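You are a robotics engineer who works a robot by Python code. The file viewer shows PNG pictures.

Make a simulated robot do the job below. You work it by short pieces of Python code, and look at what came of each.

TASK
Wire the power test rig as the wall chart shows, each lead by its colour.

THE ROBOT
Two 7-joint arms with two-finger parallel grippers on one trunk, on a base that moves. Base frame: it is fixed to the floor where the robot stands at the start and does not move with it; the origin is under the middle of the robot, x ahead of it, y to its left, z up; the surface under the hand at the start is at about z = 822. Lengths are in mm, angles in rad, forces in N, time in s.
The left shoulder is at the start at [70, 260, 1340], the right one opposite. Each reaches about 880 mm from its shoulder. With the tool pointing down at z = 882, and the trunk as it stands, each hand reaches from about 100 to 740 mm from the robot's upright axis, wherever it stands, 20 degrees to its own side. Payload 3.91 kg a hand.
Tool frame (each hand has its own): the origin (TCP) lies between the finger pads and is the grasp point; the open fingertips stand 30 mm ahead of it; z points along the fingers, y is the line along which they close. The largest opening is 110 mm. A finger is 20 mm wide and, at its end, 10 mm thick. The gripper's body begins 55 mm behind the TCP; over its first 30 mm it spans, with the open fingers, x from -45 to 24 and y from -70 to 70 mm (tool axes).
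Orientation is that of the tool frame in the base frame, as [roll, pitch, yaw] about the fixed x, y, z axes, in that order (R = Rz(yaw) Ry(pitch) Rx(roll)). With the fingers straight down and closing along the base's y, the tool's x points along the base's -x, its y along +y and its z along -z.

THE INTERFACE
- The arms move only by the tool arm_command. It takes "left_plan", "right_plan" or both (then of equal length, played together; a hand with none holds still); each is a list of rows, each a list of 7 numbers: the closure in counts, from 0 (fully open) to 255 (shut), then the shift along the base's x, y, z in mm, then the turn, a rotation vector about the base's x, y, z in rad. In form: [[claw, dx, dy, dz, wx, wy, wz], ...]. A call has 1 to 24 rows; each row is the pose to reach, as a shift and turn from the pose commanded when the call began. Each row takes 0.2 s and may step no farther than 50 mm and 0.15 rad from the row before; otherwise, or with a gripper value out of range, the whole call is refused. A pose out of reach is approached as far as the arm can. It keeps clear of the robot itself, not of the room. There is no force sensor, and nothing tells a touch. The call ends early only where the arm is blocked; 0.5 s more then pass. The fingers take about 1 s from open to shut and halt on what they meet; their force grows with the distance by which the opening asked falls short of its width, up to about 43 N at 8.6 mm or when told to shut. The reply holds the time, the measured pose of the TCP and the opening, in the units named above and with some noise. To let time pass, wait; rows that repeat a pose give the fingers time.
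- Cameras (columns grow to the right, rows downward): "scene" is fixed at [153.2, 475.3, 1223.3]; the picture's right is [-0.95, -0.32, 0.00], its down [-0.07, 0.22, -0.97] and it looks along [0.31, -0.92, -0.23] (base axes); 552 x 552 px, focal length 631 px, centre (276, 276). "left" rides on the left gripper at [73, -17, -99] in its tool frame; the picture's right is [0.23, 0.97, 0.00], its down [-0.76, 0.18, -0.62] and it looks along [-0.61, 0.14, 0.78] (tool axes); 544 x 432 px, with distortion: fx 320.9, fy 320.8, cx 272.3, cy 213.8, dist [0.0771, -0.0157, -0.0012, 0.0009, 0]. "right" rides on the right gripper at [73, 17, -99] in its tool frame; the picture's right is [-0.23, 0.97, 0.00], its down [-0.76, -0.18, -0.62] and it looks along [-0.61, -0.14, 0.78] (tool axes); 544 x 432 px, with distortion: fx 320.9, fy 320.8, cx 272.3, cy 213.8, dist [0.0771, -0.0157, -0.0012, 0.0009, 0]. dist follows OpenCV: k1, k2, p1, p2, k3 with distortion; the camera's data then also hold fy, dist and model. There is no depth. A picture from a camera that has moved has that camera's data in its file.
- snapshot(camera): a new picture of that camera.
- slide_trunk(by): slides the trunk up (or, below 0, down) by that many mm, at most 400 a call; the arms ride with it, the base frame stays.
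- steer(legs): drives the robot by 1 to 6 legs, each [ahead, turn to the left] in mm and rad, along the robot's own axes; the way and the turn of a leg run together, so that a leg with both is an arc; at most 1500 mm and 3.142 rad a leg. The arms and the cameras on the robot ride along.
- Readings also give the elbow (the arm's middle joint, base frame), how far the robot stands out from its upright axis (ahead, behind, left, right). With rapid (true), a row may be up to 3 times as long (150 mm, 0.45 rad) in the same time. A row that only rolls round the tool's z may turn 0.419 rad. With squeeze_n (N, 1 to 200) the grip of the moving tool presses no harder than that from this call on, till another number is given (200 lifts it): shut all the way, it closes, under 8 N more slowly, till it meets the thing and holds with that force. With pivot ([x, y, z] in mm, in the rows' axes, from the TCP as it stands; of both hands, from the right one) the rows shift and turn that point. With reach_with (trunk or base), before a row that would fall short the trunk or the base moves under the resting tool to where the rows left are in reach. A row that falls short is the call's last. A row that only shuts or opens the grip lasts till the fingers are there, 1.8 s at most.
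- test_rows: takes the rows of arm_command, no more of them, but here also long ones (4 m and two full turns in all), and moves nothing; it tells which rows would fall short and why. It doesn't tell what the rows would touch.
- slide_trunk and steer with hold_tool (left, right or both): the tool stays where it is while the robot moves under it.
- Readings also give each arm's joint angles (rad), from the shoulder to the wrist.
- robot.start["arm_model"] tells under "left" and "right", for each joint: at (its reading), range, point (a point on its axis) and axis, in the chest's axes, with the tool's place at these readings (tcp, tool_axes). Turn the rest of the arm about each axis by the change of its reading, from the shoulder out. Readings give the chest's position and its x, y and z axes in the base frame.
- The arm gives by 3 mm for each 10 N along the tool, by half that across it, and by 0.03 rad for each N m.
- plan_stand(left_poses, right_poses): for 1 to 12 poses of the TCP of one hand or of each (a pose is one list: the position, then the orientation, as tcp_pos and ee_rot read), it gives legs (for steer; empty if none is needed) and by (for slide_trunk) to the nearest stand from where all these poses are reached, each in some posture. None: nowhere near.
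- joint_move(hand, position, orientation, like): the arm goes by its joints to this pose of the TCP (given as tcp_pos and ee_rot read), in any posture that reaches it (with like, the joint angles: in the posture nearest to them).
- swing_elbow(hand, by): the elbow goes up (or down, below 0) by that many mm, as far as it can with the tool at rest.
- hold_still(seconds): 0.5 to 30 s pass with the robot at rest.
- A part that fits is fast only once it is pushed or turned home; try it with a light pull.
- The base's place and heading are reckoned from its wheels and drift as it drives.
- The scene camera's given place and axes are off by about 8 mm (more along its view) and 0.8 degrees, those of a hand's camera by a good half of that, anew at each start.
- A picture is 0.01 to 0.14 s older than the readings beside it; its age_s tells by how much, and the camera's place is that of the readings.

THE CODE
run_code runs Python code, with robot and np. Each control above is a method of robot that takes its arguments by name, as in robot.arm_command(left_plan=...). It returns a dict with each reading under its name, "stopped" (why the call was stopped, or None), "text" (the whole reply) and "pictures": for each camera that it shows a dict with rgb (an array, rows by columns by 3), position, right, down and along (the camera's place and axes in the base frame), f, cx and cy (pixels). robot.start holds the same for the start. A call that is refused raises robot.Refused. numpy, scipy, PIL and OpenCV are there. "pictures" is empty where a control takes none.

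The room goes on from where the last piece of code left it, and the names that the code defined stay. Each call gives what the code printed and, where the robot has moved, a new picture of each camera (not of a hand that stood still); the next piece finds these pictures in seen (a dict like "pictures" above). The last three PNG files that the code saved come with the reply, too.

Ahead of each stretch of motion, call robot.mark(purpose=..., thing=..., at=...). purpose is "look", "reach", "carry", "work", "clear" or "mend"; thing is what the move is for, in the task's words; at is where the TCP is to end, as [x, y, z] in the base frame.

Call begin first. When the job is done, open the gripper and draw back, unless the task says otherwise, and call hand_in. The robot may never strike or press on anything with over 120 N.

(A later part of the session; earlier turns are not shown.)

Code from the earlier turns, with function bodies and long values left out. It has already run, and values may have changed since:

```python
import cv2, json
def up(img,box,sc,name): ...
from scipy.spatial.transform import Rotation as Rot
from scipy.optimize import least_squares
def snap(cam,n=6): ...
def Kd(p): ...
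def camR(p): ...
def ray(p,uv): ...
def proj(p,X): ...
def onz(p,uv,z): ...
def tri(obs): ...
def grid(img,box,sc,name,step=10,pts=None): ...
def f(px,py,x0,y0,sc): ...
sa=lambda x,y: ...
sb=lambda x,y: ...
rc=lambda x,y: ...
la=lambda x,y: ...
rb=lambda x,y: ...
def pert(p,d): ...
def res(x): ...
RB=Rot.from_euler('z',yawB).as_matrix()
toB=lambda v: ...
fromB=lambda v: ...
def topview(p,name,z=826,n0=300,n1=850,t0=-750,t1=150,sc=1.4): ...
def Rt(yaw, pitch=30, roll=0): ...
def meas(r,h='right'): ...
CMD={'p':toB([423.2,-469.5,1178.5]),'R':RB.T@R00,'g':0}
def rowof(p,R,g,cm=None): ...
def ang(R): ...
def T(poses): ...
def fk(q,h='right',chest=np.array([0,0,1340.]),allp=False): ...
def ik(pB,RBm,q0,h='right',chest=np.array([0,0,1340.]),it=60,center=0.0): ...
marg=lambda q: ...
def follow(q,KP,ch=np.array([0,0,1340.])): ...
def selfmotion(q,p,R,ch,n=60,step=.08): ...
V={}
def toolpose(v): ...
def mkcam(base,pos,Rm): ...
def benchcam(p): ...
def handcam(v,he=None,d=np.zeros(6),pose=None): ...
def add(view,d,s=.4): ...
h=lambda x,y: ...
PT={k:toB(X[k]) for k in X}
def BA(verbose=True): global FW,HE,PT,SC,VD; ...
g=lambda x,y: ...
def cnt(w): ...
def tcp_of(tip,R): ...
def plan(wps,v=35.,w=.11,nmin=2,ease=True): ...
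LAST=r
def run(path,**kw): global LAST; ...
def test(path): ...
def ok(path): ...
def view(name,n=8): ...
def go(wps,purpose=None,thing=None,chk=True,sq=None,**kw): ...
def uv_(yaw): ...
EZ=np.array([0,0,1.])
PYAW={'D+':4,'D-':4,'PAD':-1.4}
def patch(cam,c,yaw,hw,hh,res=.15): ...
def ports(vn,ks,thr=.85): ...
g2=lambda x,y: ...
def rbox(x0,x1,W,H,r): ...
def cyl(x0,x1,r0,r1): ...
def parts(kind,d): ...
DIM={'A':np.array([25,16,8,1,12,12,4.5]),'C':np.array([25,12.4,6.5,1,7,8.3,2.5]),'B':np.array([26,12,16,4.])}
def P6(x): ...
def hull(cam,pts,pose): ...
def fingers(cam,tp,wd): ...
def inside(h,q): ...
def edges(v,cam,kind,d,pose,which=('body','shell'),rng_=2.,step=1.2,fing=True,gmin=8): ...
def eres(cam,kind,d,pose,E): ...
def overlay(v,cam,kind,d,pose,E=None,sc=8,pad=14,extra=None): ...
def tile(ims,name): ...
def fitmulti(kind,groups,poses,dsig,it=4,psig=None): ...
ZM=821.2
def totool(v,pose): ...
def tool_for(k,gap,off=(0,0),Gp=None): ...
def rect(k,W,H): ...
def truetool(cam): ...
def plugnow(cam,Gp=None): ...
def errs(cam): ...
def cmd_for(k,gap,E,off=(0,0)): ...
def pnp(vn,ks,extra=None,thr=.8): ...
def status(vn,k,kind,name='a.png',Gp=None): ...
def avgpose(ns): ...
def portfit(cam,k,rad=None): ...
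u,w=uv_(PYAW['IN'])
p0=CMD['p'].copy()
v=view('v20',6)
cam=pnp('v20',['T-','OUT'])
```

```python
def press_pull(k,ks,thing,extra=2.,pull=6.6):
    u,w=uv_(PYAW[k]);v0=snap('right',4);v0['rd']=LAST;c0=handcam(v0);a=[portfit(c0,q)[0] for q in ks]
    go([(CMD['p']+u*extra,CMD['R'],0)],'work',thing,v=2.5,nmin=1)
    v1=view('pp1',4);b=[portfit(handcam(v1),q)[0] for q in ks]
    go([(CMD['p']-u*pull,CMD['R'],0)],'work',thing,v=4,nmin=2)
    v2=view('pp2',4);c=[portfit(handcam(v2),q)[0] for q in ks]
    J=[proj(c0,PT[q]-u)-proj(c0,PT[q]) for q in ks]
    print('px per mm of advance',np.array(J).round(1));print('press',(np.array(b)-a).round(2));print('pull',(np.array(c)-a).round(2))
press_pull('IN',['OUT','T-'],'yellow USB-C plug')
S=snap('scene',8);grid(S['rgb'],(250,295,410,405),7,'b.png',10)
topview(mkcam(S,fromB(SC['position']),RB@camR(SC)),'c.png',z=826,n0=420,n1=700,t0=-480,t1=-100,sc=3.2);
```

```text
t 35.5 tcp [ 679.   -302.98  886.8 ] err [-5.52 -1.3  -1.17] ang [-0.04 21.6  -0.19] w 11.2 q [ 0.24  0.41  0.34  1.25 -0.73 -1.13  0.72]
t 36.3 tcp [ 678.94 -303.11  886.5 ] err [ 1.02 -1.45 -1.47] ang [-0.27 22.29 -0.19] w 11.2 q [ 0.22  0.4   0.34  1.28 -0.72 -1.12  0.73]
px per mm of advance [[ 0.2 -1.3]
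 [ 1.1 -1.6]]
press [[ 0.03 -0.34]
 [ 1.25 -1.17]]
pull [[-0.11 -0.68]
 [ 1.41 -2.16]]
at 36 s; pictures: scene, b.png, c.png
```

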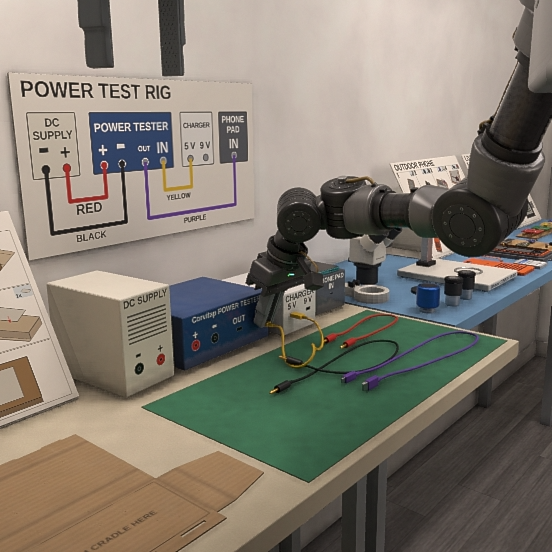

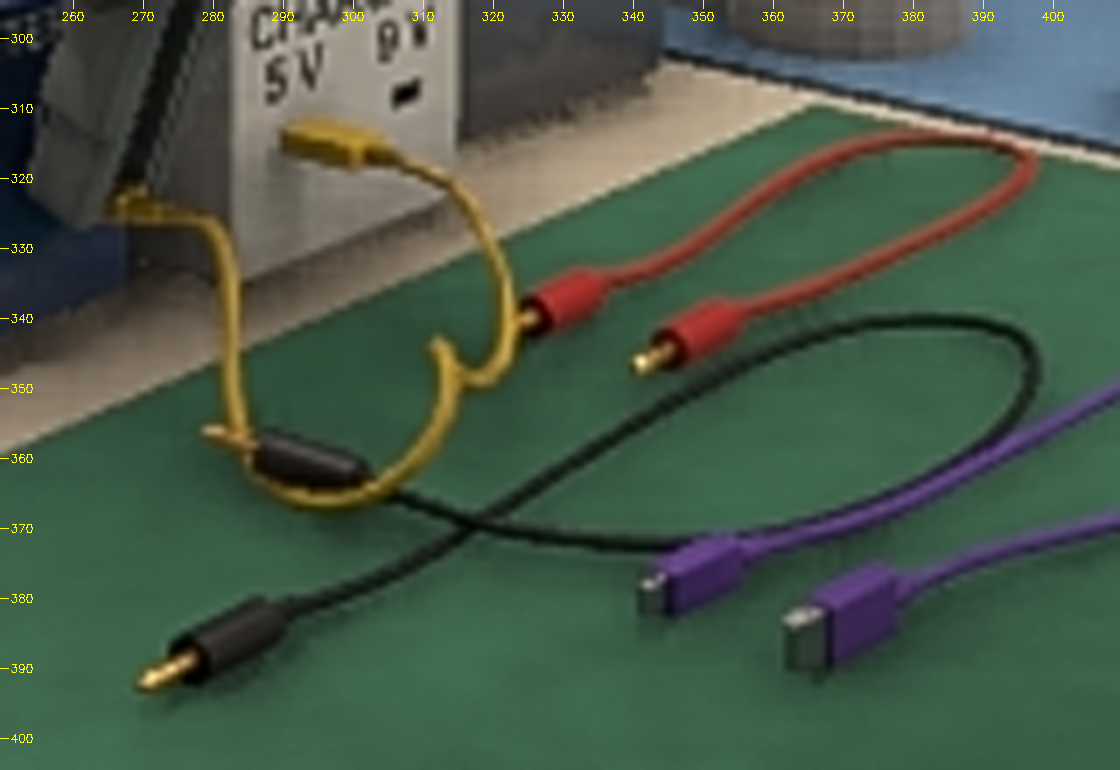

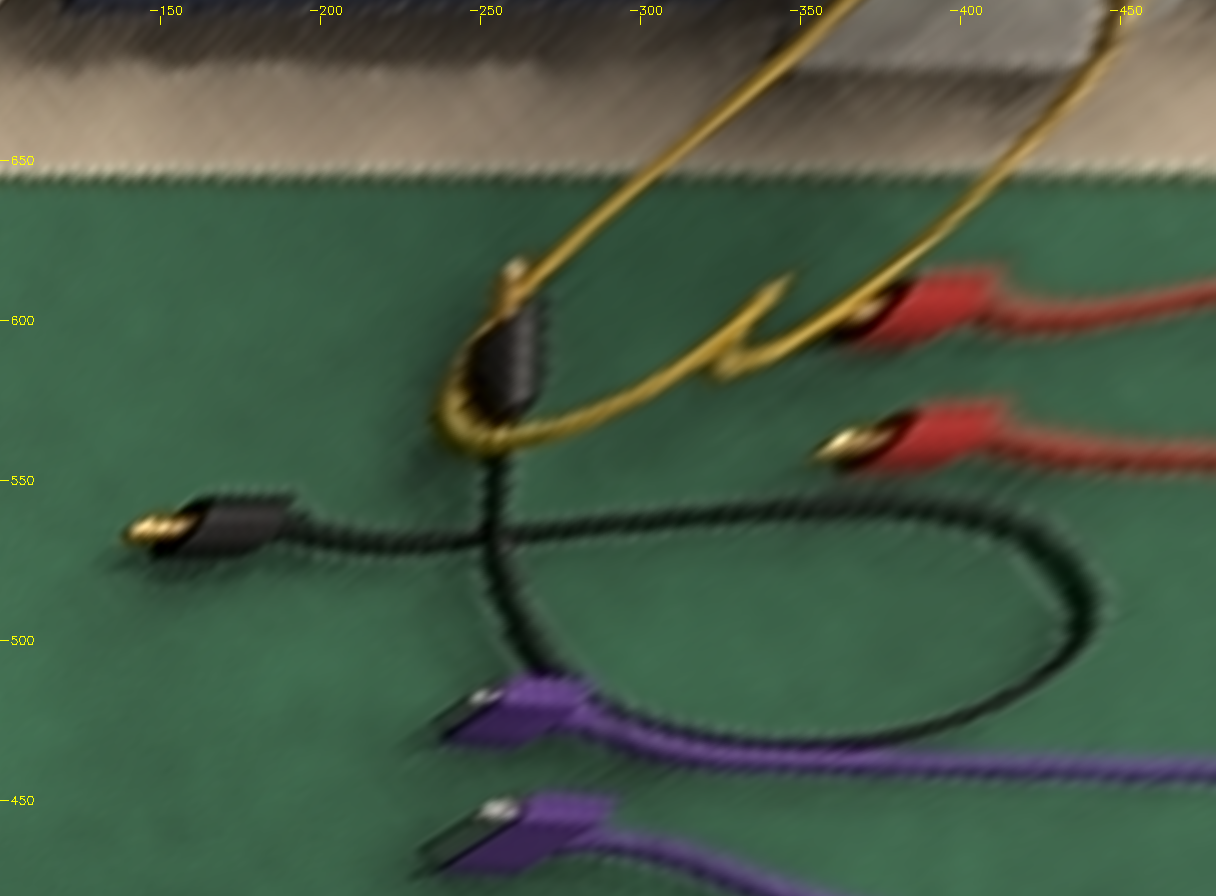

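```python
p0=CMD['p'].copy();R0_=CMD['R'].copy()
robot.mark(purpose='clear',thing='yellow USB-C plug',at=list(map(float,fromB(p0+[-10,0,30]))))
run([(p0+u*.7,R0_,cnt(28))]*3)
Rb=Rt(5,26);cb=np.array([582,-254,ZM])
go([(p0+[-10,0,26],R0_,28),(np.array([610,-268,915.]),Rt(3,24),28),(tcp_of(cb+EZ*52,Rb),Rb,28)],'reach','black plug',v=25)
v=view('v21');cam=handcam(v)
grid(v['rgb'],(60,0,420,260),3.4,'a.png',20)
S=snap('scene',8);grid(S['rgb'],(250,295,410,405),7,'b.png',10)
topview(mkcam(v,fromB(cam['position']),RB@camR(cam)),'c.png',z=828,n0=500,n1=680,t0=-400,t1=-180,sc=5);
```

```text
t 37.6 tcp [ 678.4  -301.71  886.8 ] err [-0.22 -0.05 -1.17] ang [-0.27 22.29 -0.19] w 28.2 q [ 0.22  0.4   0.34  1.28 -0.72 -1.12  0.73]
t 39.2 tcp [ 569.19 -254.76  899.2 ] err [ 0.29  0.39 -0.96] ang [ 5.11 26.01  0.18] w 28.2 q [-0.07  0.25  0.42  1.75 -0.87 -1.19  0.83]
at 39 s; pictures: scene, right, a.png, b.png, c.png
```

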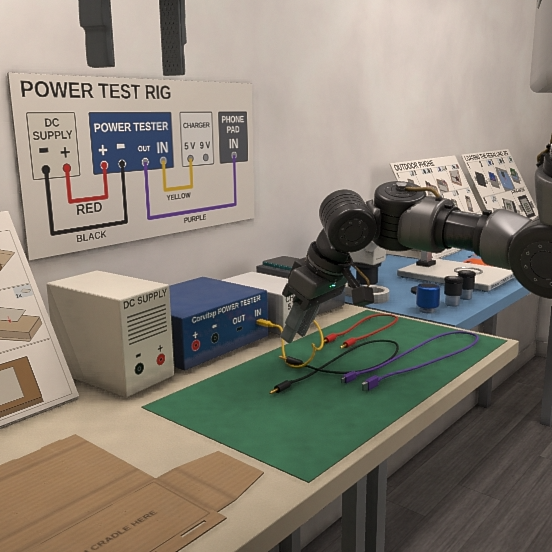

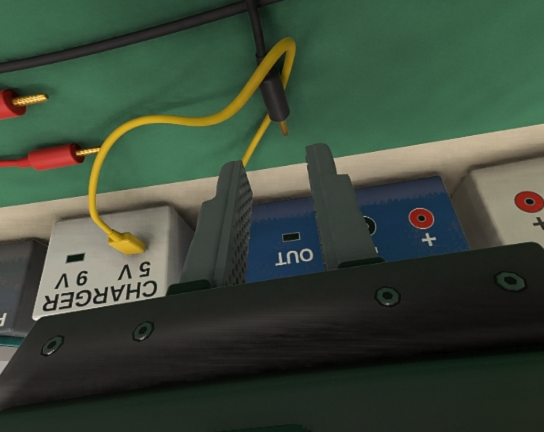

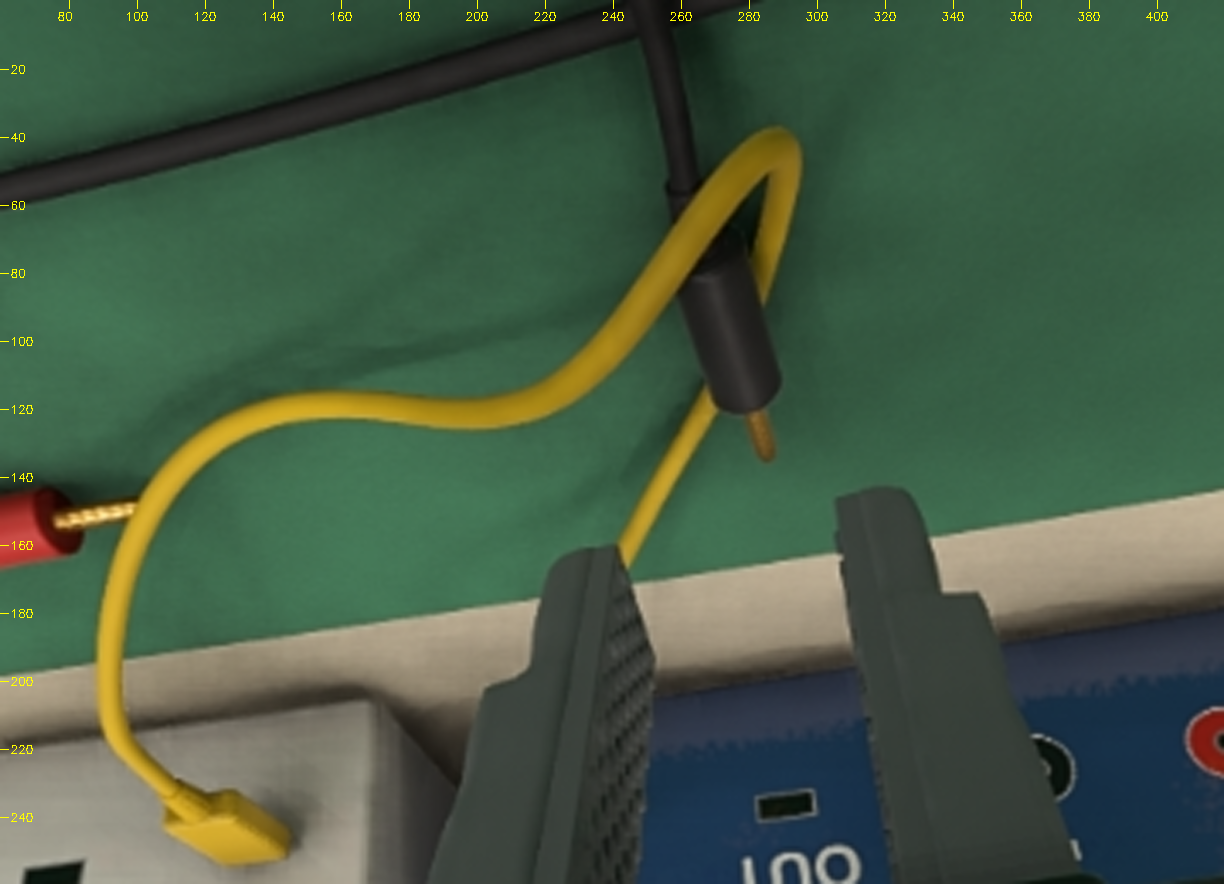

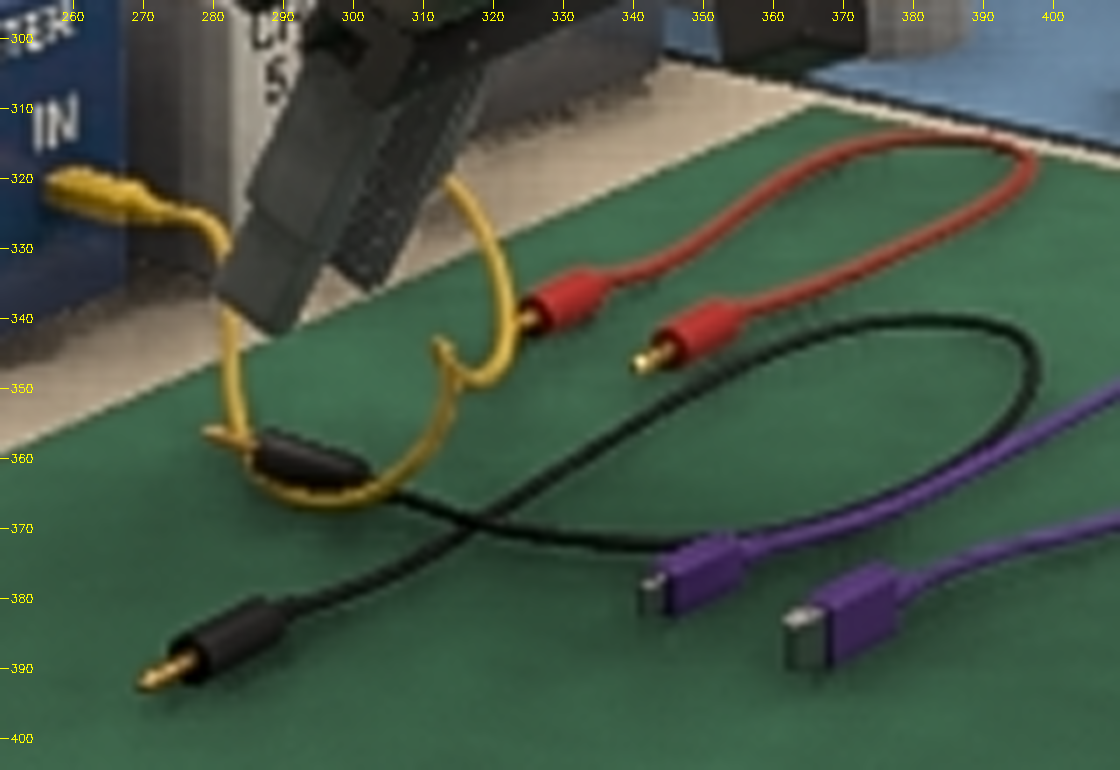

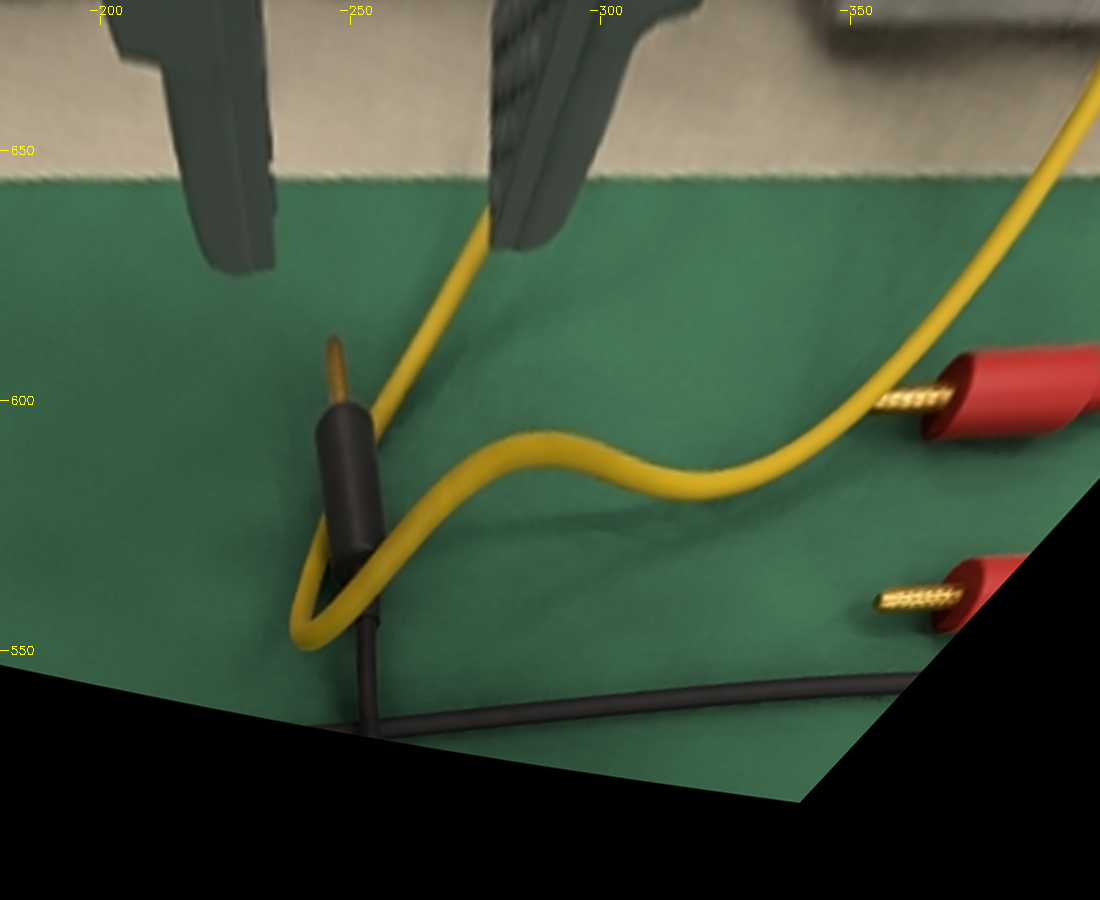

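```python
ga=lambda x,y:f(x,y,60,0,3.4);gs=lambda x,y:f(x,y,250,295,7)
ports('v21',['OUT','T+']);cam=VD['v21']=handcam(v)
hc=[(626,560),(670,475),(706,410),(765,285),(780,230),(790,175),(778,142),(735,180),(690,240),(640,312),(590,372),(540,402),(470,415),(400,409),(330,404),(260,414),(200,445),(150,505),(118,585),(108,660),(116,735),(150,780)]
sc_=[(228,260),(232,330),(235,390),(242,440),(256,472),(290,493),(335,501),(385,487),(420,455),(445,410),(451,375),(441,345),(450,365),(470,380),(495,372),(510,335),(511,290),(495,235),(455,185)]
sp=np.array([gs(*q) for q in sc_]);tt=np.linspace(0,len(sp)-1,500);spd=np.c_[np.interp(tt,np.arange(len(sp)),sp[:,0]),np.interp(tt,np.arange(len(sp)),sp[:,1])]
for q in hc:
    d=ray(cam,ga(*q));zs=np.arange(822,890,.5);Ps=cam['position']+d*((zs-cam['position'][2])/d[2])[:,None]
    D=np.linalg.norm(proj(SC,Ps)[:,None]-spd[None],axis=2);m=D.min(1)
    loc=[i for i in range(len(m)) if m[i]<1.3 and (i==0 or m[i]<=m[i-1]) and (i==len(m)-1 or m[i]<=m[i+1])]
    print(q,[(Ps[i].round(0).tolist(),round(tt[D[i].argmin()],1)) for i in loc])
print('tip',tri([(cam,ga(767,461)),(SC,gs(203,430))]))
print('relief end',tri([(cam,ga(682,188)),(SC,gs(392,487))]))
print('body mid',tri([(cam,ga(729,322)),(SC,gs(310,457))]))
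```

```text
v21 OUT [290.52 236.48] [-0.93  0.69] 0.95
v21 T+ [420.87 217.83] [-1.47 -0.08] 0.97
(626, 560) [([622.0, -275.0, 838.0], np.float64(1.5))]
(670, 475) [([611.0, -264.0, 829.0], np.float64(2.6))]
(706, 410) [([601.0, -256.0, 824.0], np.float64(3.5))]
(765, 285) [([577.0, -244.0, 825.0], np.float64(5.2)), ([536.0, -246.0, 869.0], np.float64(11.3)), ([518.0, -247.0, 888.0], np.float64(16.1))]
(780, 230) [([565.0, -241.0, 828.0], np.float64(5.8)), ([533.0, -244.0, 866.0], np.float64(10.1)), ([532.0, -244.0, 866.0], np.float64(12.1)), ([517.0, -245.0, 884.0], np.float64(15.7))]
(790, 175) [([553.0, -240.0, 833.0], np.float64(6.6)), ([532.0, -242.0, 860.0], np.float64(9.3)), ([527.0, -242.0, 866.0], np.float64(12.8)), ([516.0, -244.0, 880.0], np.float64(15.2))]
(778, 142) [([540.0, -242.0, 844.0], np.float64(7.9)), ([539.0, -242.0, 845.0], np.float64(8.0)), ([523.0, -243.0, 867.0], np.float64(13.6)), ([518.0, -244.0, 873.0], np.float64(14.5))]
(735, 180) [([553.0, -247.0, 832.0], np.float64(7.1)), ([539.0, -247.0, 850.0], np.float64(8.7)), ([528.0, -248.0, 864.0], np.float64(13.3)), ([520.0, -248.0, 874.0], np.float64(14.9))]
(690, 240) [([567.0, -254.0, 824.0], np.float64(6.4)), ([540.0, -253.0, 856.0], np.float64(9.6)), ([536.0, -253.0, 862.0], np.float64(12.6)), ([522.0, -252.0, 878.0], np.float64(15.3))]
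(640, 312) [([545.0, -260.0, 860.0], np.float64(11.9)), ([526.0, -257.0, 880.0], np.float64(15.8))]
(590, 372) [([552.0, -267.0, 860.0], np.float64(11.1)), ([531.0, -263.0, 882.0], np.float64(16.2))]
(540, 402) [([559.0, -275.0, 857.0], np.float64(11.0)), ([535.0, -269.0, 880.0], np.float64(16.2))]
(470, 415) [([566.0, -286.0, 850.0], np.float64(11.3)), ([541.0, -278.0, 874.0], np.float64(16.1))]
(400, 409) [([574.0, -299.0, 840.0], np.float64(10.2)), ([573.0, -298.0, 841.0], np.float64(12.1)), ([548.0, -288.0, 865.0], np.float64(15.7))]
(330, 404) [([589.0, -317.0, 822.0], np.float64(9.2)), ([578.0, -311.0, 833.0], np.float64(12.9)), ([558.0, -301.0, 853.0], np.float64(15.1))]
(260, 414) [([582.0, -324.0, 830.0], np.float64(13.7)), ([575.0, -320.0, 836.0], np.float64(14.3))]
(200, 445) [([594.0, -341.0, 822.0], np.float64(13.8)), ([587.0, -337.0, 828.0], np.float64(14.4))]
(150, 505) [([591.0, -347.0, 836.0], np.float64(15.4))]
(118, 585) [([600.0, -357.0, 844.0], np.float64(16.3))]
(108, 660) [([611.0, -364.0, 850.0], np.float64(17.1))]
(116, 735) [([628.0, -373.0, 856.0], np.float64(18.0))]
(150, 780) []
tip (array([ 607.48, -246.94,  832.29]), [array([0.1, 0.2]), array([0. , 0.1])])
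relief end (array([ 556.02, -253.56,  828.63]), [array([0.5, 1. ]), array([0.2, 0.2])])
body mid (array([ 576.97, -249.9 ,  831.66]), [array([0.5, 1.5]), array([0.3, 0.3])])
at 39 s; pictures: none, as the robot has not moved
```

```python
DIM['B']=np.array([26,13,15,4.])
dB,ps,ims=fitmulti('B',[['v1','v2'],['v12','v13']],[[532.3,-147,827.3,90,0,0],[535,-154,827.3,90,0,0]],np.array([2,2,2,.5]),psig=[3,3,3,5,3,.01],it=5)
print(dB);print(ps);tile(ims,'a.png')
DIM['B']=dB
d2,p2,ims=fitmulti('B',[['v21']],[[592.5,-248.6,831.3,7,4,0]],np.array([.01,.01,.01,.01]),psig=[3,3,.7,5,1.5,.01],it=5)
print(p2);tile(ims,'b.png')
```

```text
[25.22 11.6  16.32  2.31]
[[ 533.06 -148.35  826.42   93.55    0.86    0.  ]
 [ 534.31 -154.53  826.9    91.39    0.89   -0.  ]]
[[ 592.77 -248.69  829.07    7.72    7.74   -0.  ]]
at 39 s; pictures: b.png
```

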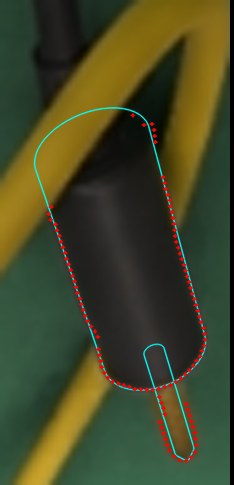

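```python
DIM['B']=np.array([26,12,16,4.]);ZM=820.8
u,w=uv_(7.3);Rg=Rt(7.3,20);c=np.array([592.5,-248.6,829.7])-13.5*u
go([(tcp_of(c+EZ*22+u*3,Rg),Rg,25),(tcp_of(c,Rg),Rg,23)],'reach','black plug',v=10)
view('v22',4)
run([(CMD['p'],CMD['R'],255)])
v=view('v23',6)
tile([cv2.resize(V[n]['rgb'][90:230,205:345],None,fx=4.5,fy=4.5,interpolation=cv2.INTER_CUBIC) for n in('v22','v23')],'b.png')
S=snap('scene',8);grid(S['rgb'],(260,320,340,380),12,'c.png',10)
```

```text
t 40.6 tcp [ 570.18 -251.48  858.3 ] err [1.25 0.14 0.41] ang [ 7.21 20.05  0.03] w 23.2 q [-0.03  0.28  0.34  1.58 -0.82 -1.17  0.78]
t 41.4 tcp [ 570.08 -251.52  858.5 ] err [1.15 0.1  0.61] ang [ 7.21 20.17  0.03] w 10.6 q [-0.03  0.28  0.34  1.58 -0.82 -1.16  0.78]
at 42 s; pictures: scene, right, b.png, c.png
```

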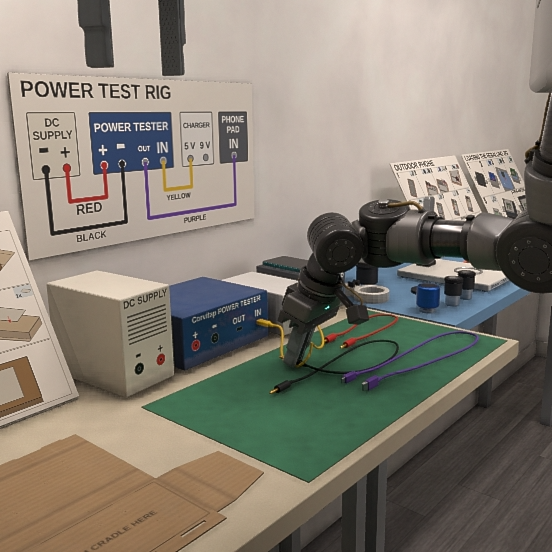

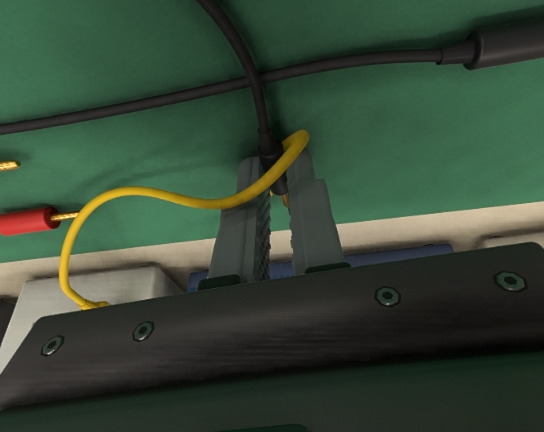

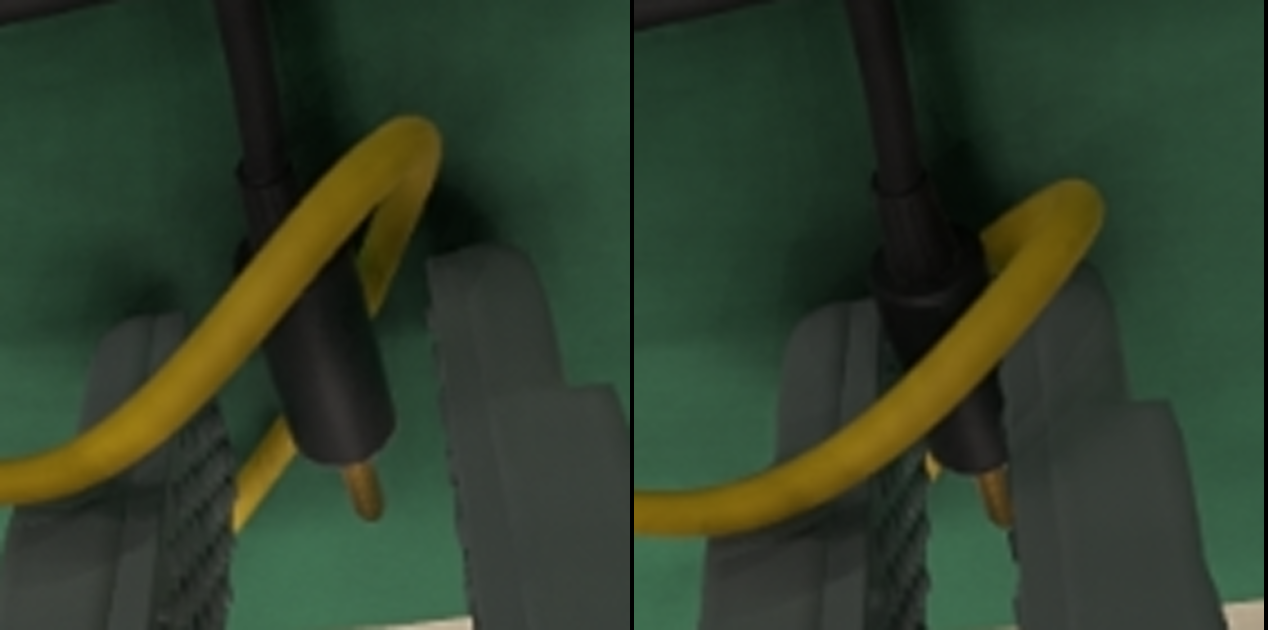

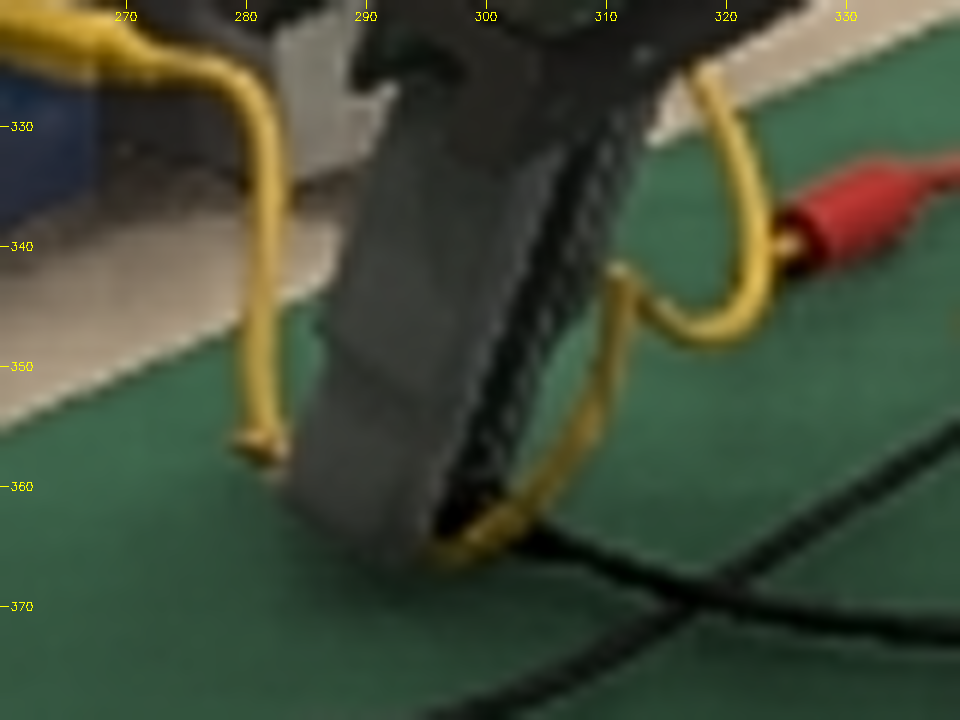

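```python
avgpose(['v22','v23'])
p0=CMD['p'].copy()
go([(p0+[6,2,13],Rg,0),(p0+[24,12,25],Rt(5,19),0)],'carry','black plug',v=9)
v=view('v24',6)
grid(v['rgb'],(150,40,420,260),4,'a.png',20)
S24=snap('scene',8);grid(S24['rgb'],(240,310,340,380),10,'c.png',10)
```

```text
[array([ 1.35,  0.75, -1.  ]), array([ 1.35,  0.72, -0.84])]
t 43.0 tcp [ 592.99 -239.22  882.6 ] err [ 0.06  0.4  -0.29] ang [ 5.09 18.85 -0.14] w 10.5 q [ 0.08  0.24  0.41  1.57 -0.93 -1.29  0.83]
at 43 s; pictures: scene, right, a.png, c.png
```

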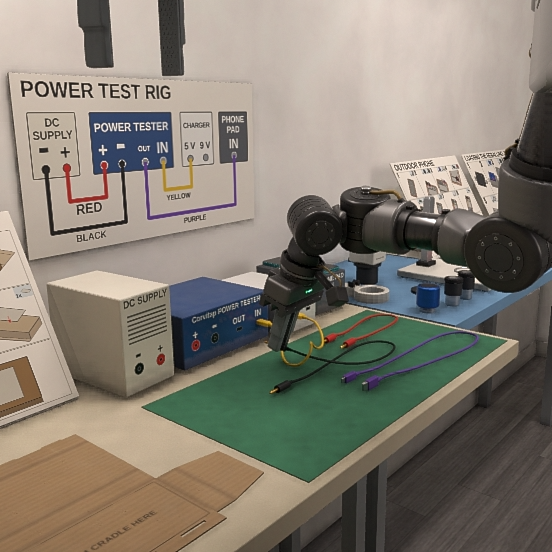

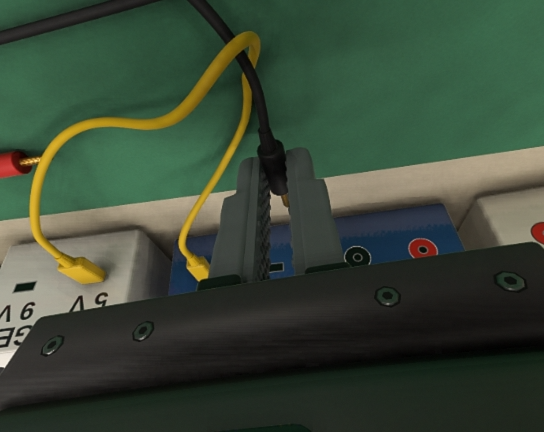

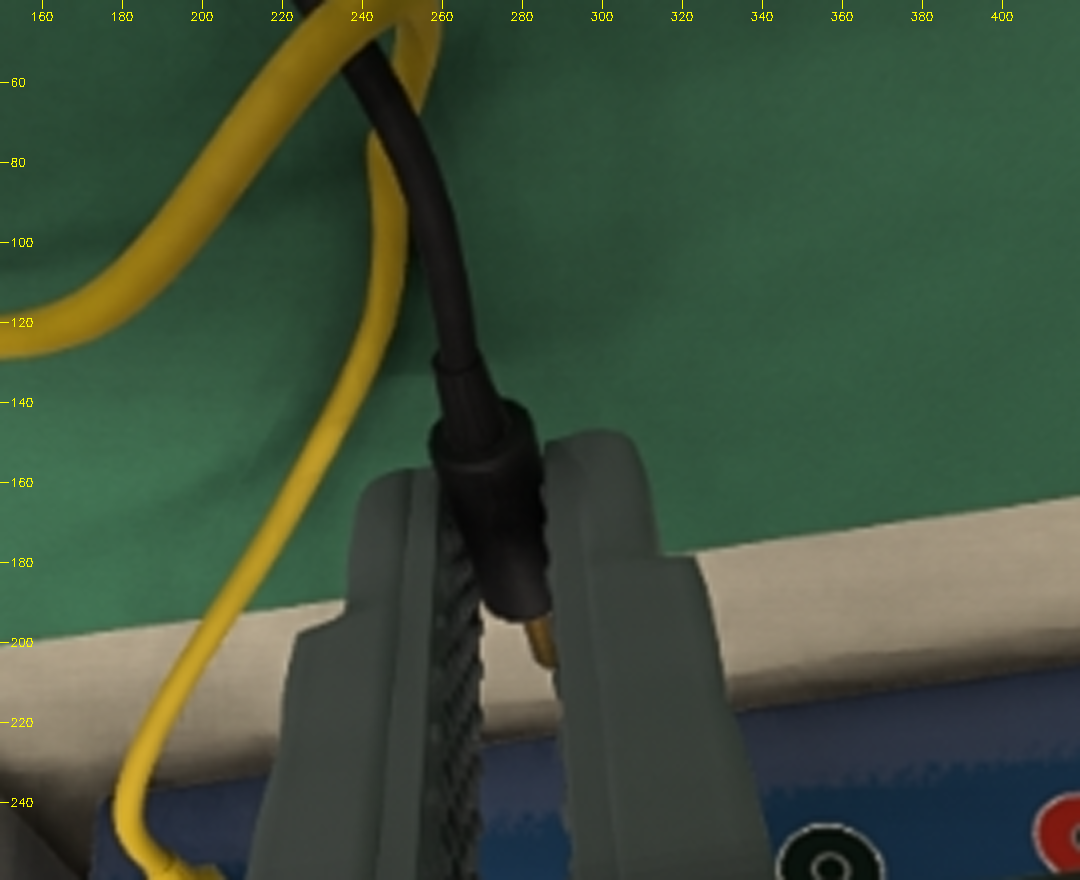

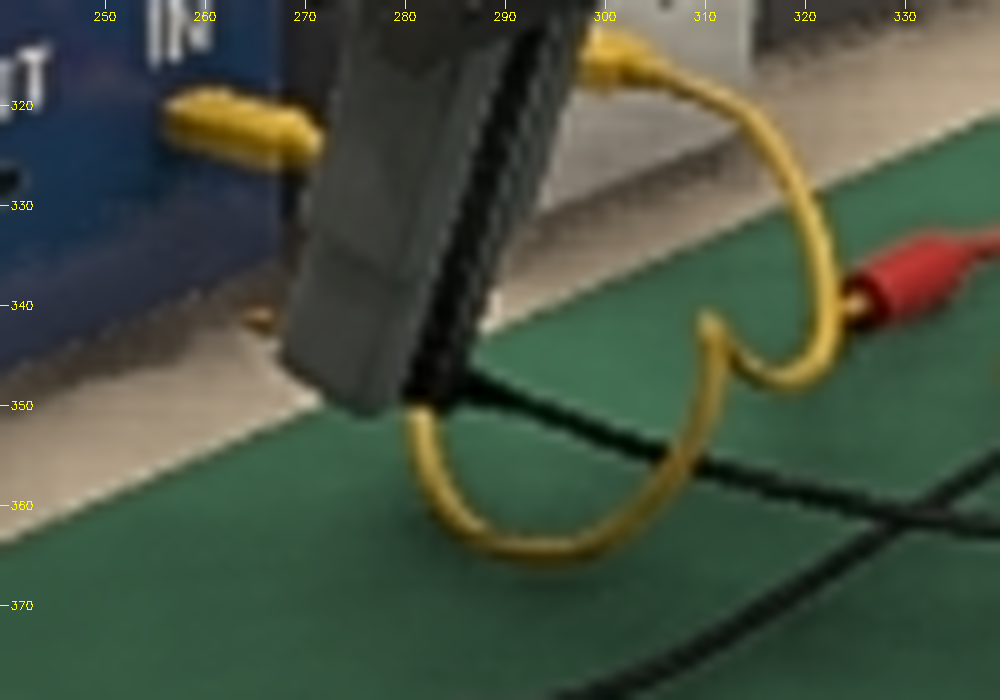

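```python
def inhand(vn,kind,G0,tips=(),sig=(1.,.3,1.,1.,3.,.01),it=3,which=('body',),name='a.png'):
    """G0: prior plug pose in the tool frame; perturb in the plug's own frame"""
    v=V[vn];cam=VD.get(vn) or handcam(v);tp,tR=truetool(cam);v['tp_keep']=v.get('tp');v['tp']=(tp,tR)
    l=DIM[kind][2 if kind=='B' else 4]
    def Gx(x):
        dp,dR=P6(x);return G0[0]+G0[1]@(dp+dR@[13,0,0]-[13,0,0]),G0[1]@dR
    def W(x): g=Gx(x);return tp+tR@g[0],tR@g[1]
    x=np.zeros(6)
    for i in range(it):
        E=edges(v,cam,kind,DIM[kind],W(x),which=which,rng_=[3,2,1.3][min(i,2)],step=.8)
        def res(x):
            P=W(x);r=[x/np.array(sig),eres(cam,kind,DIM[kind],P,E)/1.]
            for c,uv,s in tips: r.append((proj(c,P[0]+P[1][:,0]*l)-uv)/s)
            return np.concatenate(r)
        s=least_squares(res,x,loss='soft_l1',f_scale=1.5);x=s.x
    sd=np.sqrt(np.diag(np.linalg.inv(s.jac.T@s.jac)));P=W(x)
    print('dx',x,'sd',sd,'tipres',[(proj(c,P[0]+P[1][:,0]*l)-uv).round(1) for c,uv,_ in tips])
    print('G',Gx(x)[0],'tool pitch for a level plug',np.degrees(np.arctan2(Gx(x)[1][2,0],-Gx(x)[1][0,0])).round(1))
    tile([overlay(v,cam,kind,DIM[kind],P,E)],name);v['tp']=v['tp_keep']
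    return Gx(x)
def Gof(p,pitch): return np.array(p,float),Rt(0,pitch).T
ports('v24',['T+']);cam=pnp('v24',['T+','T-'])
G0=totool(V['v23'],P6([592.5,-248.6,830.5,7.3,5,0]));print(G0[0])
G0=Gof([G0[0][0],.1,G0[0][2]],15)
G=inhand('v24','B',G0,tips=[(cam,g2(549,668),.7),(SC,f(243,316,240,310,10),.4)],sig=(1.5,.3,1.,1.,4.,.01))
```

```text
v24 T+ [422.53 249.31] [-1.78  0.27] 0.98
pnp [-0.47  1.29 -0.15  0.05  0.02  0.1 ] [ 0.1  0.1  0.  -0.2]
[-11.89  -0.49  32.53]
dx [-0.46 -0.35 -0.53 -0.02 -1.38 -0.  ] sd [0.61 0.15 0.65 0.46 1.15 0.01] tipres [array([ 0.1, -2. ]), array([-0.3,  0.8])]
G [-11.22  -0.25  33.23] tool pitch for a level plug 16.4
at 43 s; pictures: a.png
```

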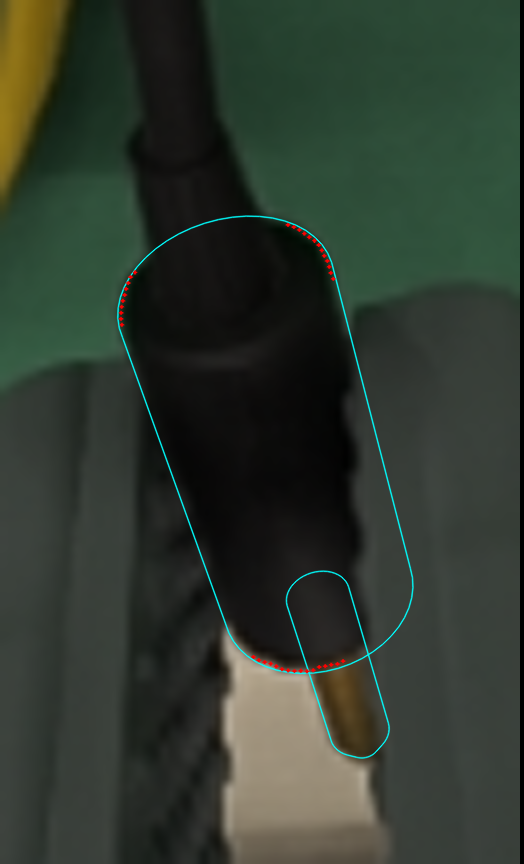

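```python
G=inhand('v24','B',G0,tips=[(SC,f(243,316,240,310,10),.4)],sig=(1.5,.3,1.,1.,4.,.01))
def boxfit(keys,obs):
    """planar shift of one box from sightings {view:{port:uv}}"""
    c=np.mean([PT[k] for k in keys],0);vs=list(obs)
    def mv(x,k): return c+Rot.from_euler('z',x[2],degrees=True).apply(PT[k]-c)+[x[0],x[1],0]
    def res(x):
        r=[x[:3]/[2,1.5,1]]
        for i,n in enumerate(vs):
            d=x[3+6*i:9+6*i];cm=handcam(V[n],d=d);r.append(d/[.6,.6,.6,.002,.002,.002])
            r+=[(proj(cm,mv(x,k))-uv)/.25 for k,uv in obs[n].items()]
        return np.concatenate(r)
    s=least_squares(res,np.zeros(3+6*len(vs)),x_scale='jac');print('box shift',s.x[:3],'cost',round(s.cost,1))
    new={k:mv(s.x,k) for k in keys};PT.update(new)
    for k in keys:PYAW[k]+=s.x[2]
TK=['T+','T-','OUT','IN']
def sight(n,ks): return {k:portfit(handcam(V[n]),k)[0] for k in ks}
boxfit(TK,{'pp2':sight('pp2',['OUT','T-']),'v21':sight('v21',['OUT','T+']),'v24':sight('v24',['T+','T-'])})
pp,Rp=tool_for('T-',25)
go([(pp+[-14,-8,0],Rp,0),(pp,Rp,0)],'carry','black plug',v=14)
v=view('v25');cam=pnp('v25',['T+','OUT']);status('v25','T-','B')
S=snap('scene',8);pn=plugnow(cam);grid(S['rgb'],(185,315,255,360),14,'c.png',10,[proj(SC,pn[0]+16*pn[1][:,0]),proj(SC,PT['T-'])])
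```

```text
dx [-0.88 -0.24 -0.07  0.07 -3.   -0.  ] sd [0.58 0.18 0.62 0.7  1.12 0.01] tipres [array([-0.1,  1.1])]
G [-10.82  -0.13  33.02] tool pitch for a level plug 18.0
box shift [ 1.27 -1.33  0.86] cost 3.4
t 44.7 tcp [ 658.05 -193.99  887.5 ] err [1.45 0.13 0.89] ang [ 0.53 17.93 -0.25] w 10.5 q [ 0.26  0.28  0.18  1.36 -0.7  -1.3   0.85]
pnp [-0.35 -0.03  0.16  0.03  0.   -0.03] [ 0.1  0.  -0.1 -0.1]
tool err [ 1.02 -0.61  0.23] tip-port [-8.   -0.79  0.21] gap 24.0 plug ypr [-0.06 -0.03 -0.28]
at 45 s; pictures: scene, right, a.png, c.png
```

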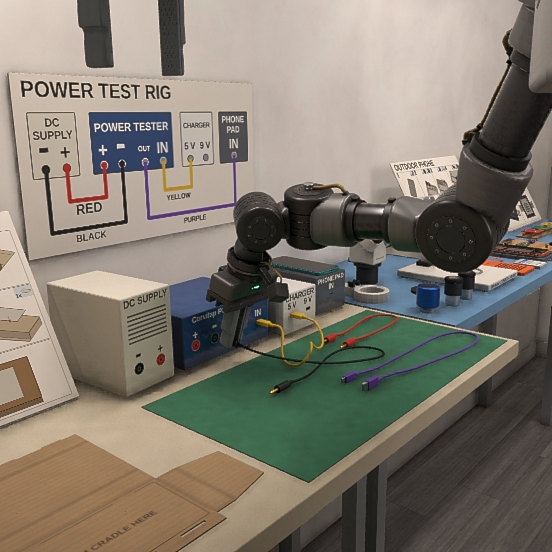

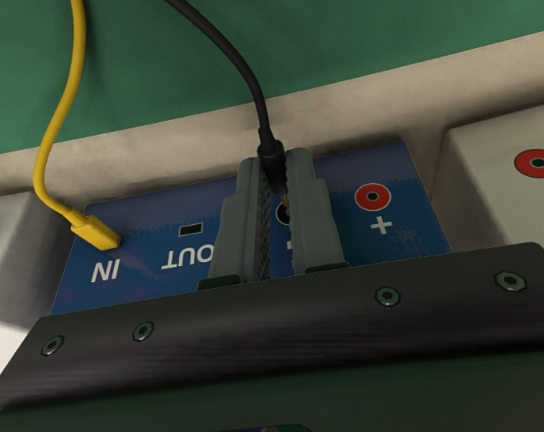

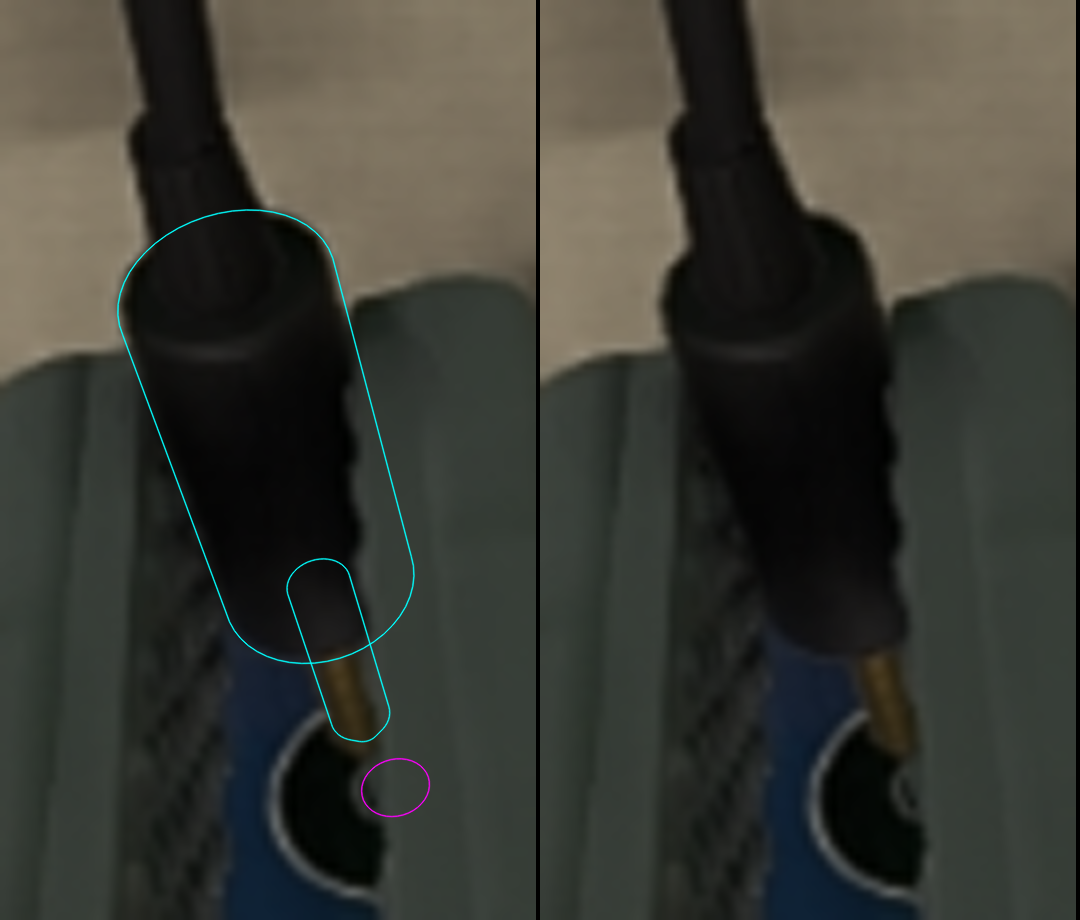

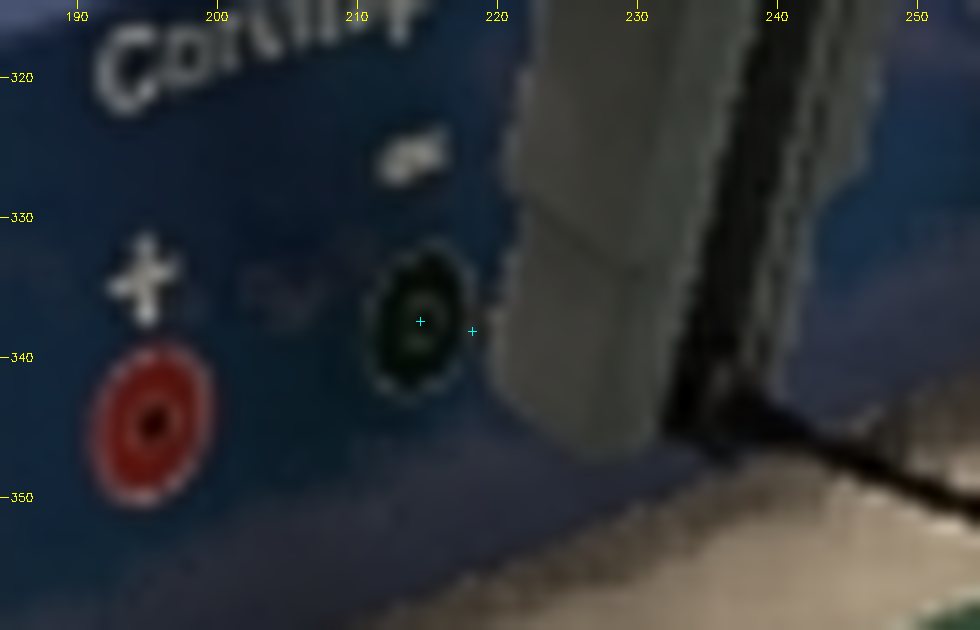

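```python
def tipc(sil,back=1.9):  # centre of the pin's end from the end of its outline
    d=np.array([.28,.96]);return np.array(sil)-back*d
G=inhand('v25','B',G0,tips=[(VD['v25'],tipc(g2(549,668)),.4)],sig=(1.5,.3,.7,1.,2.,.01),name='b.png')
G24=inhand('v24','B',G0,tips=[(VD['v24'],tipc(g2(549,668)),.4),(SC,f(243,316,240,310,10),.6)],sig=(1.5,.3,.7,1.,2.,.01),name='c.png')
status('v25','T-','B');status('v25','T-','B',Gp=G24)
```

```text
dx [ 0.21 -0.49 -1.4  -0.24 -1.65 -0.  ] sd [0.79 0.16 0.82 0.36 1.   0.01] tipres [array([ 0.3, -0.8])]
G [-11.63  -0.45  34.29] tool pitch for a level plug 16.7
dx [-0.36 -0.44 -0.66 -0.37 -1.66 -0.  ] sd [0.57 0.13 0.59 0.34 0.72 0.01] tipres [array([ 0.2, -0.4]), array([-0.2,  0.9])]
G [-11.26  -0.42  33.44] tool pitch for a level plug 16.7
tool err [ 1.02 -0.61  0.23] tip-port [-6.85 -1.2  -0.37] gap 22.85 plug ypr [-0.36  1.32 -0.26]
tool err [ 1.02 -0.61  0.23] tip-port [-7.46 -1.21  0.33] gap 23.46 plug ypr [-0.49  1.32 -0.25]
at 45 s; pictures: b.png, c.png, a.png
```

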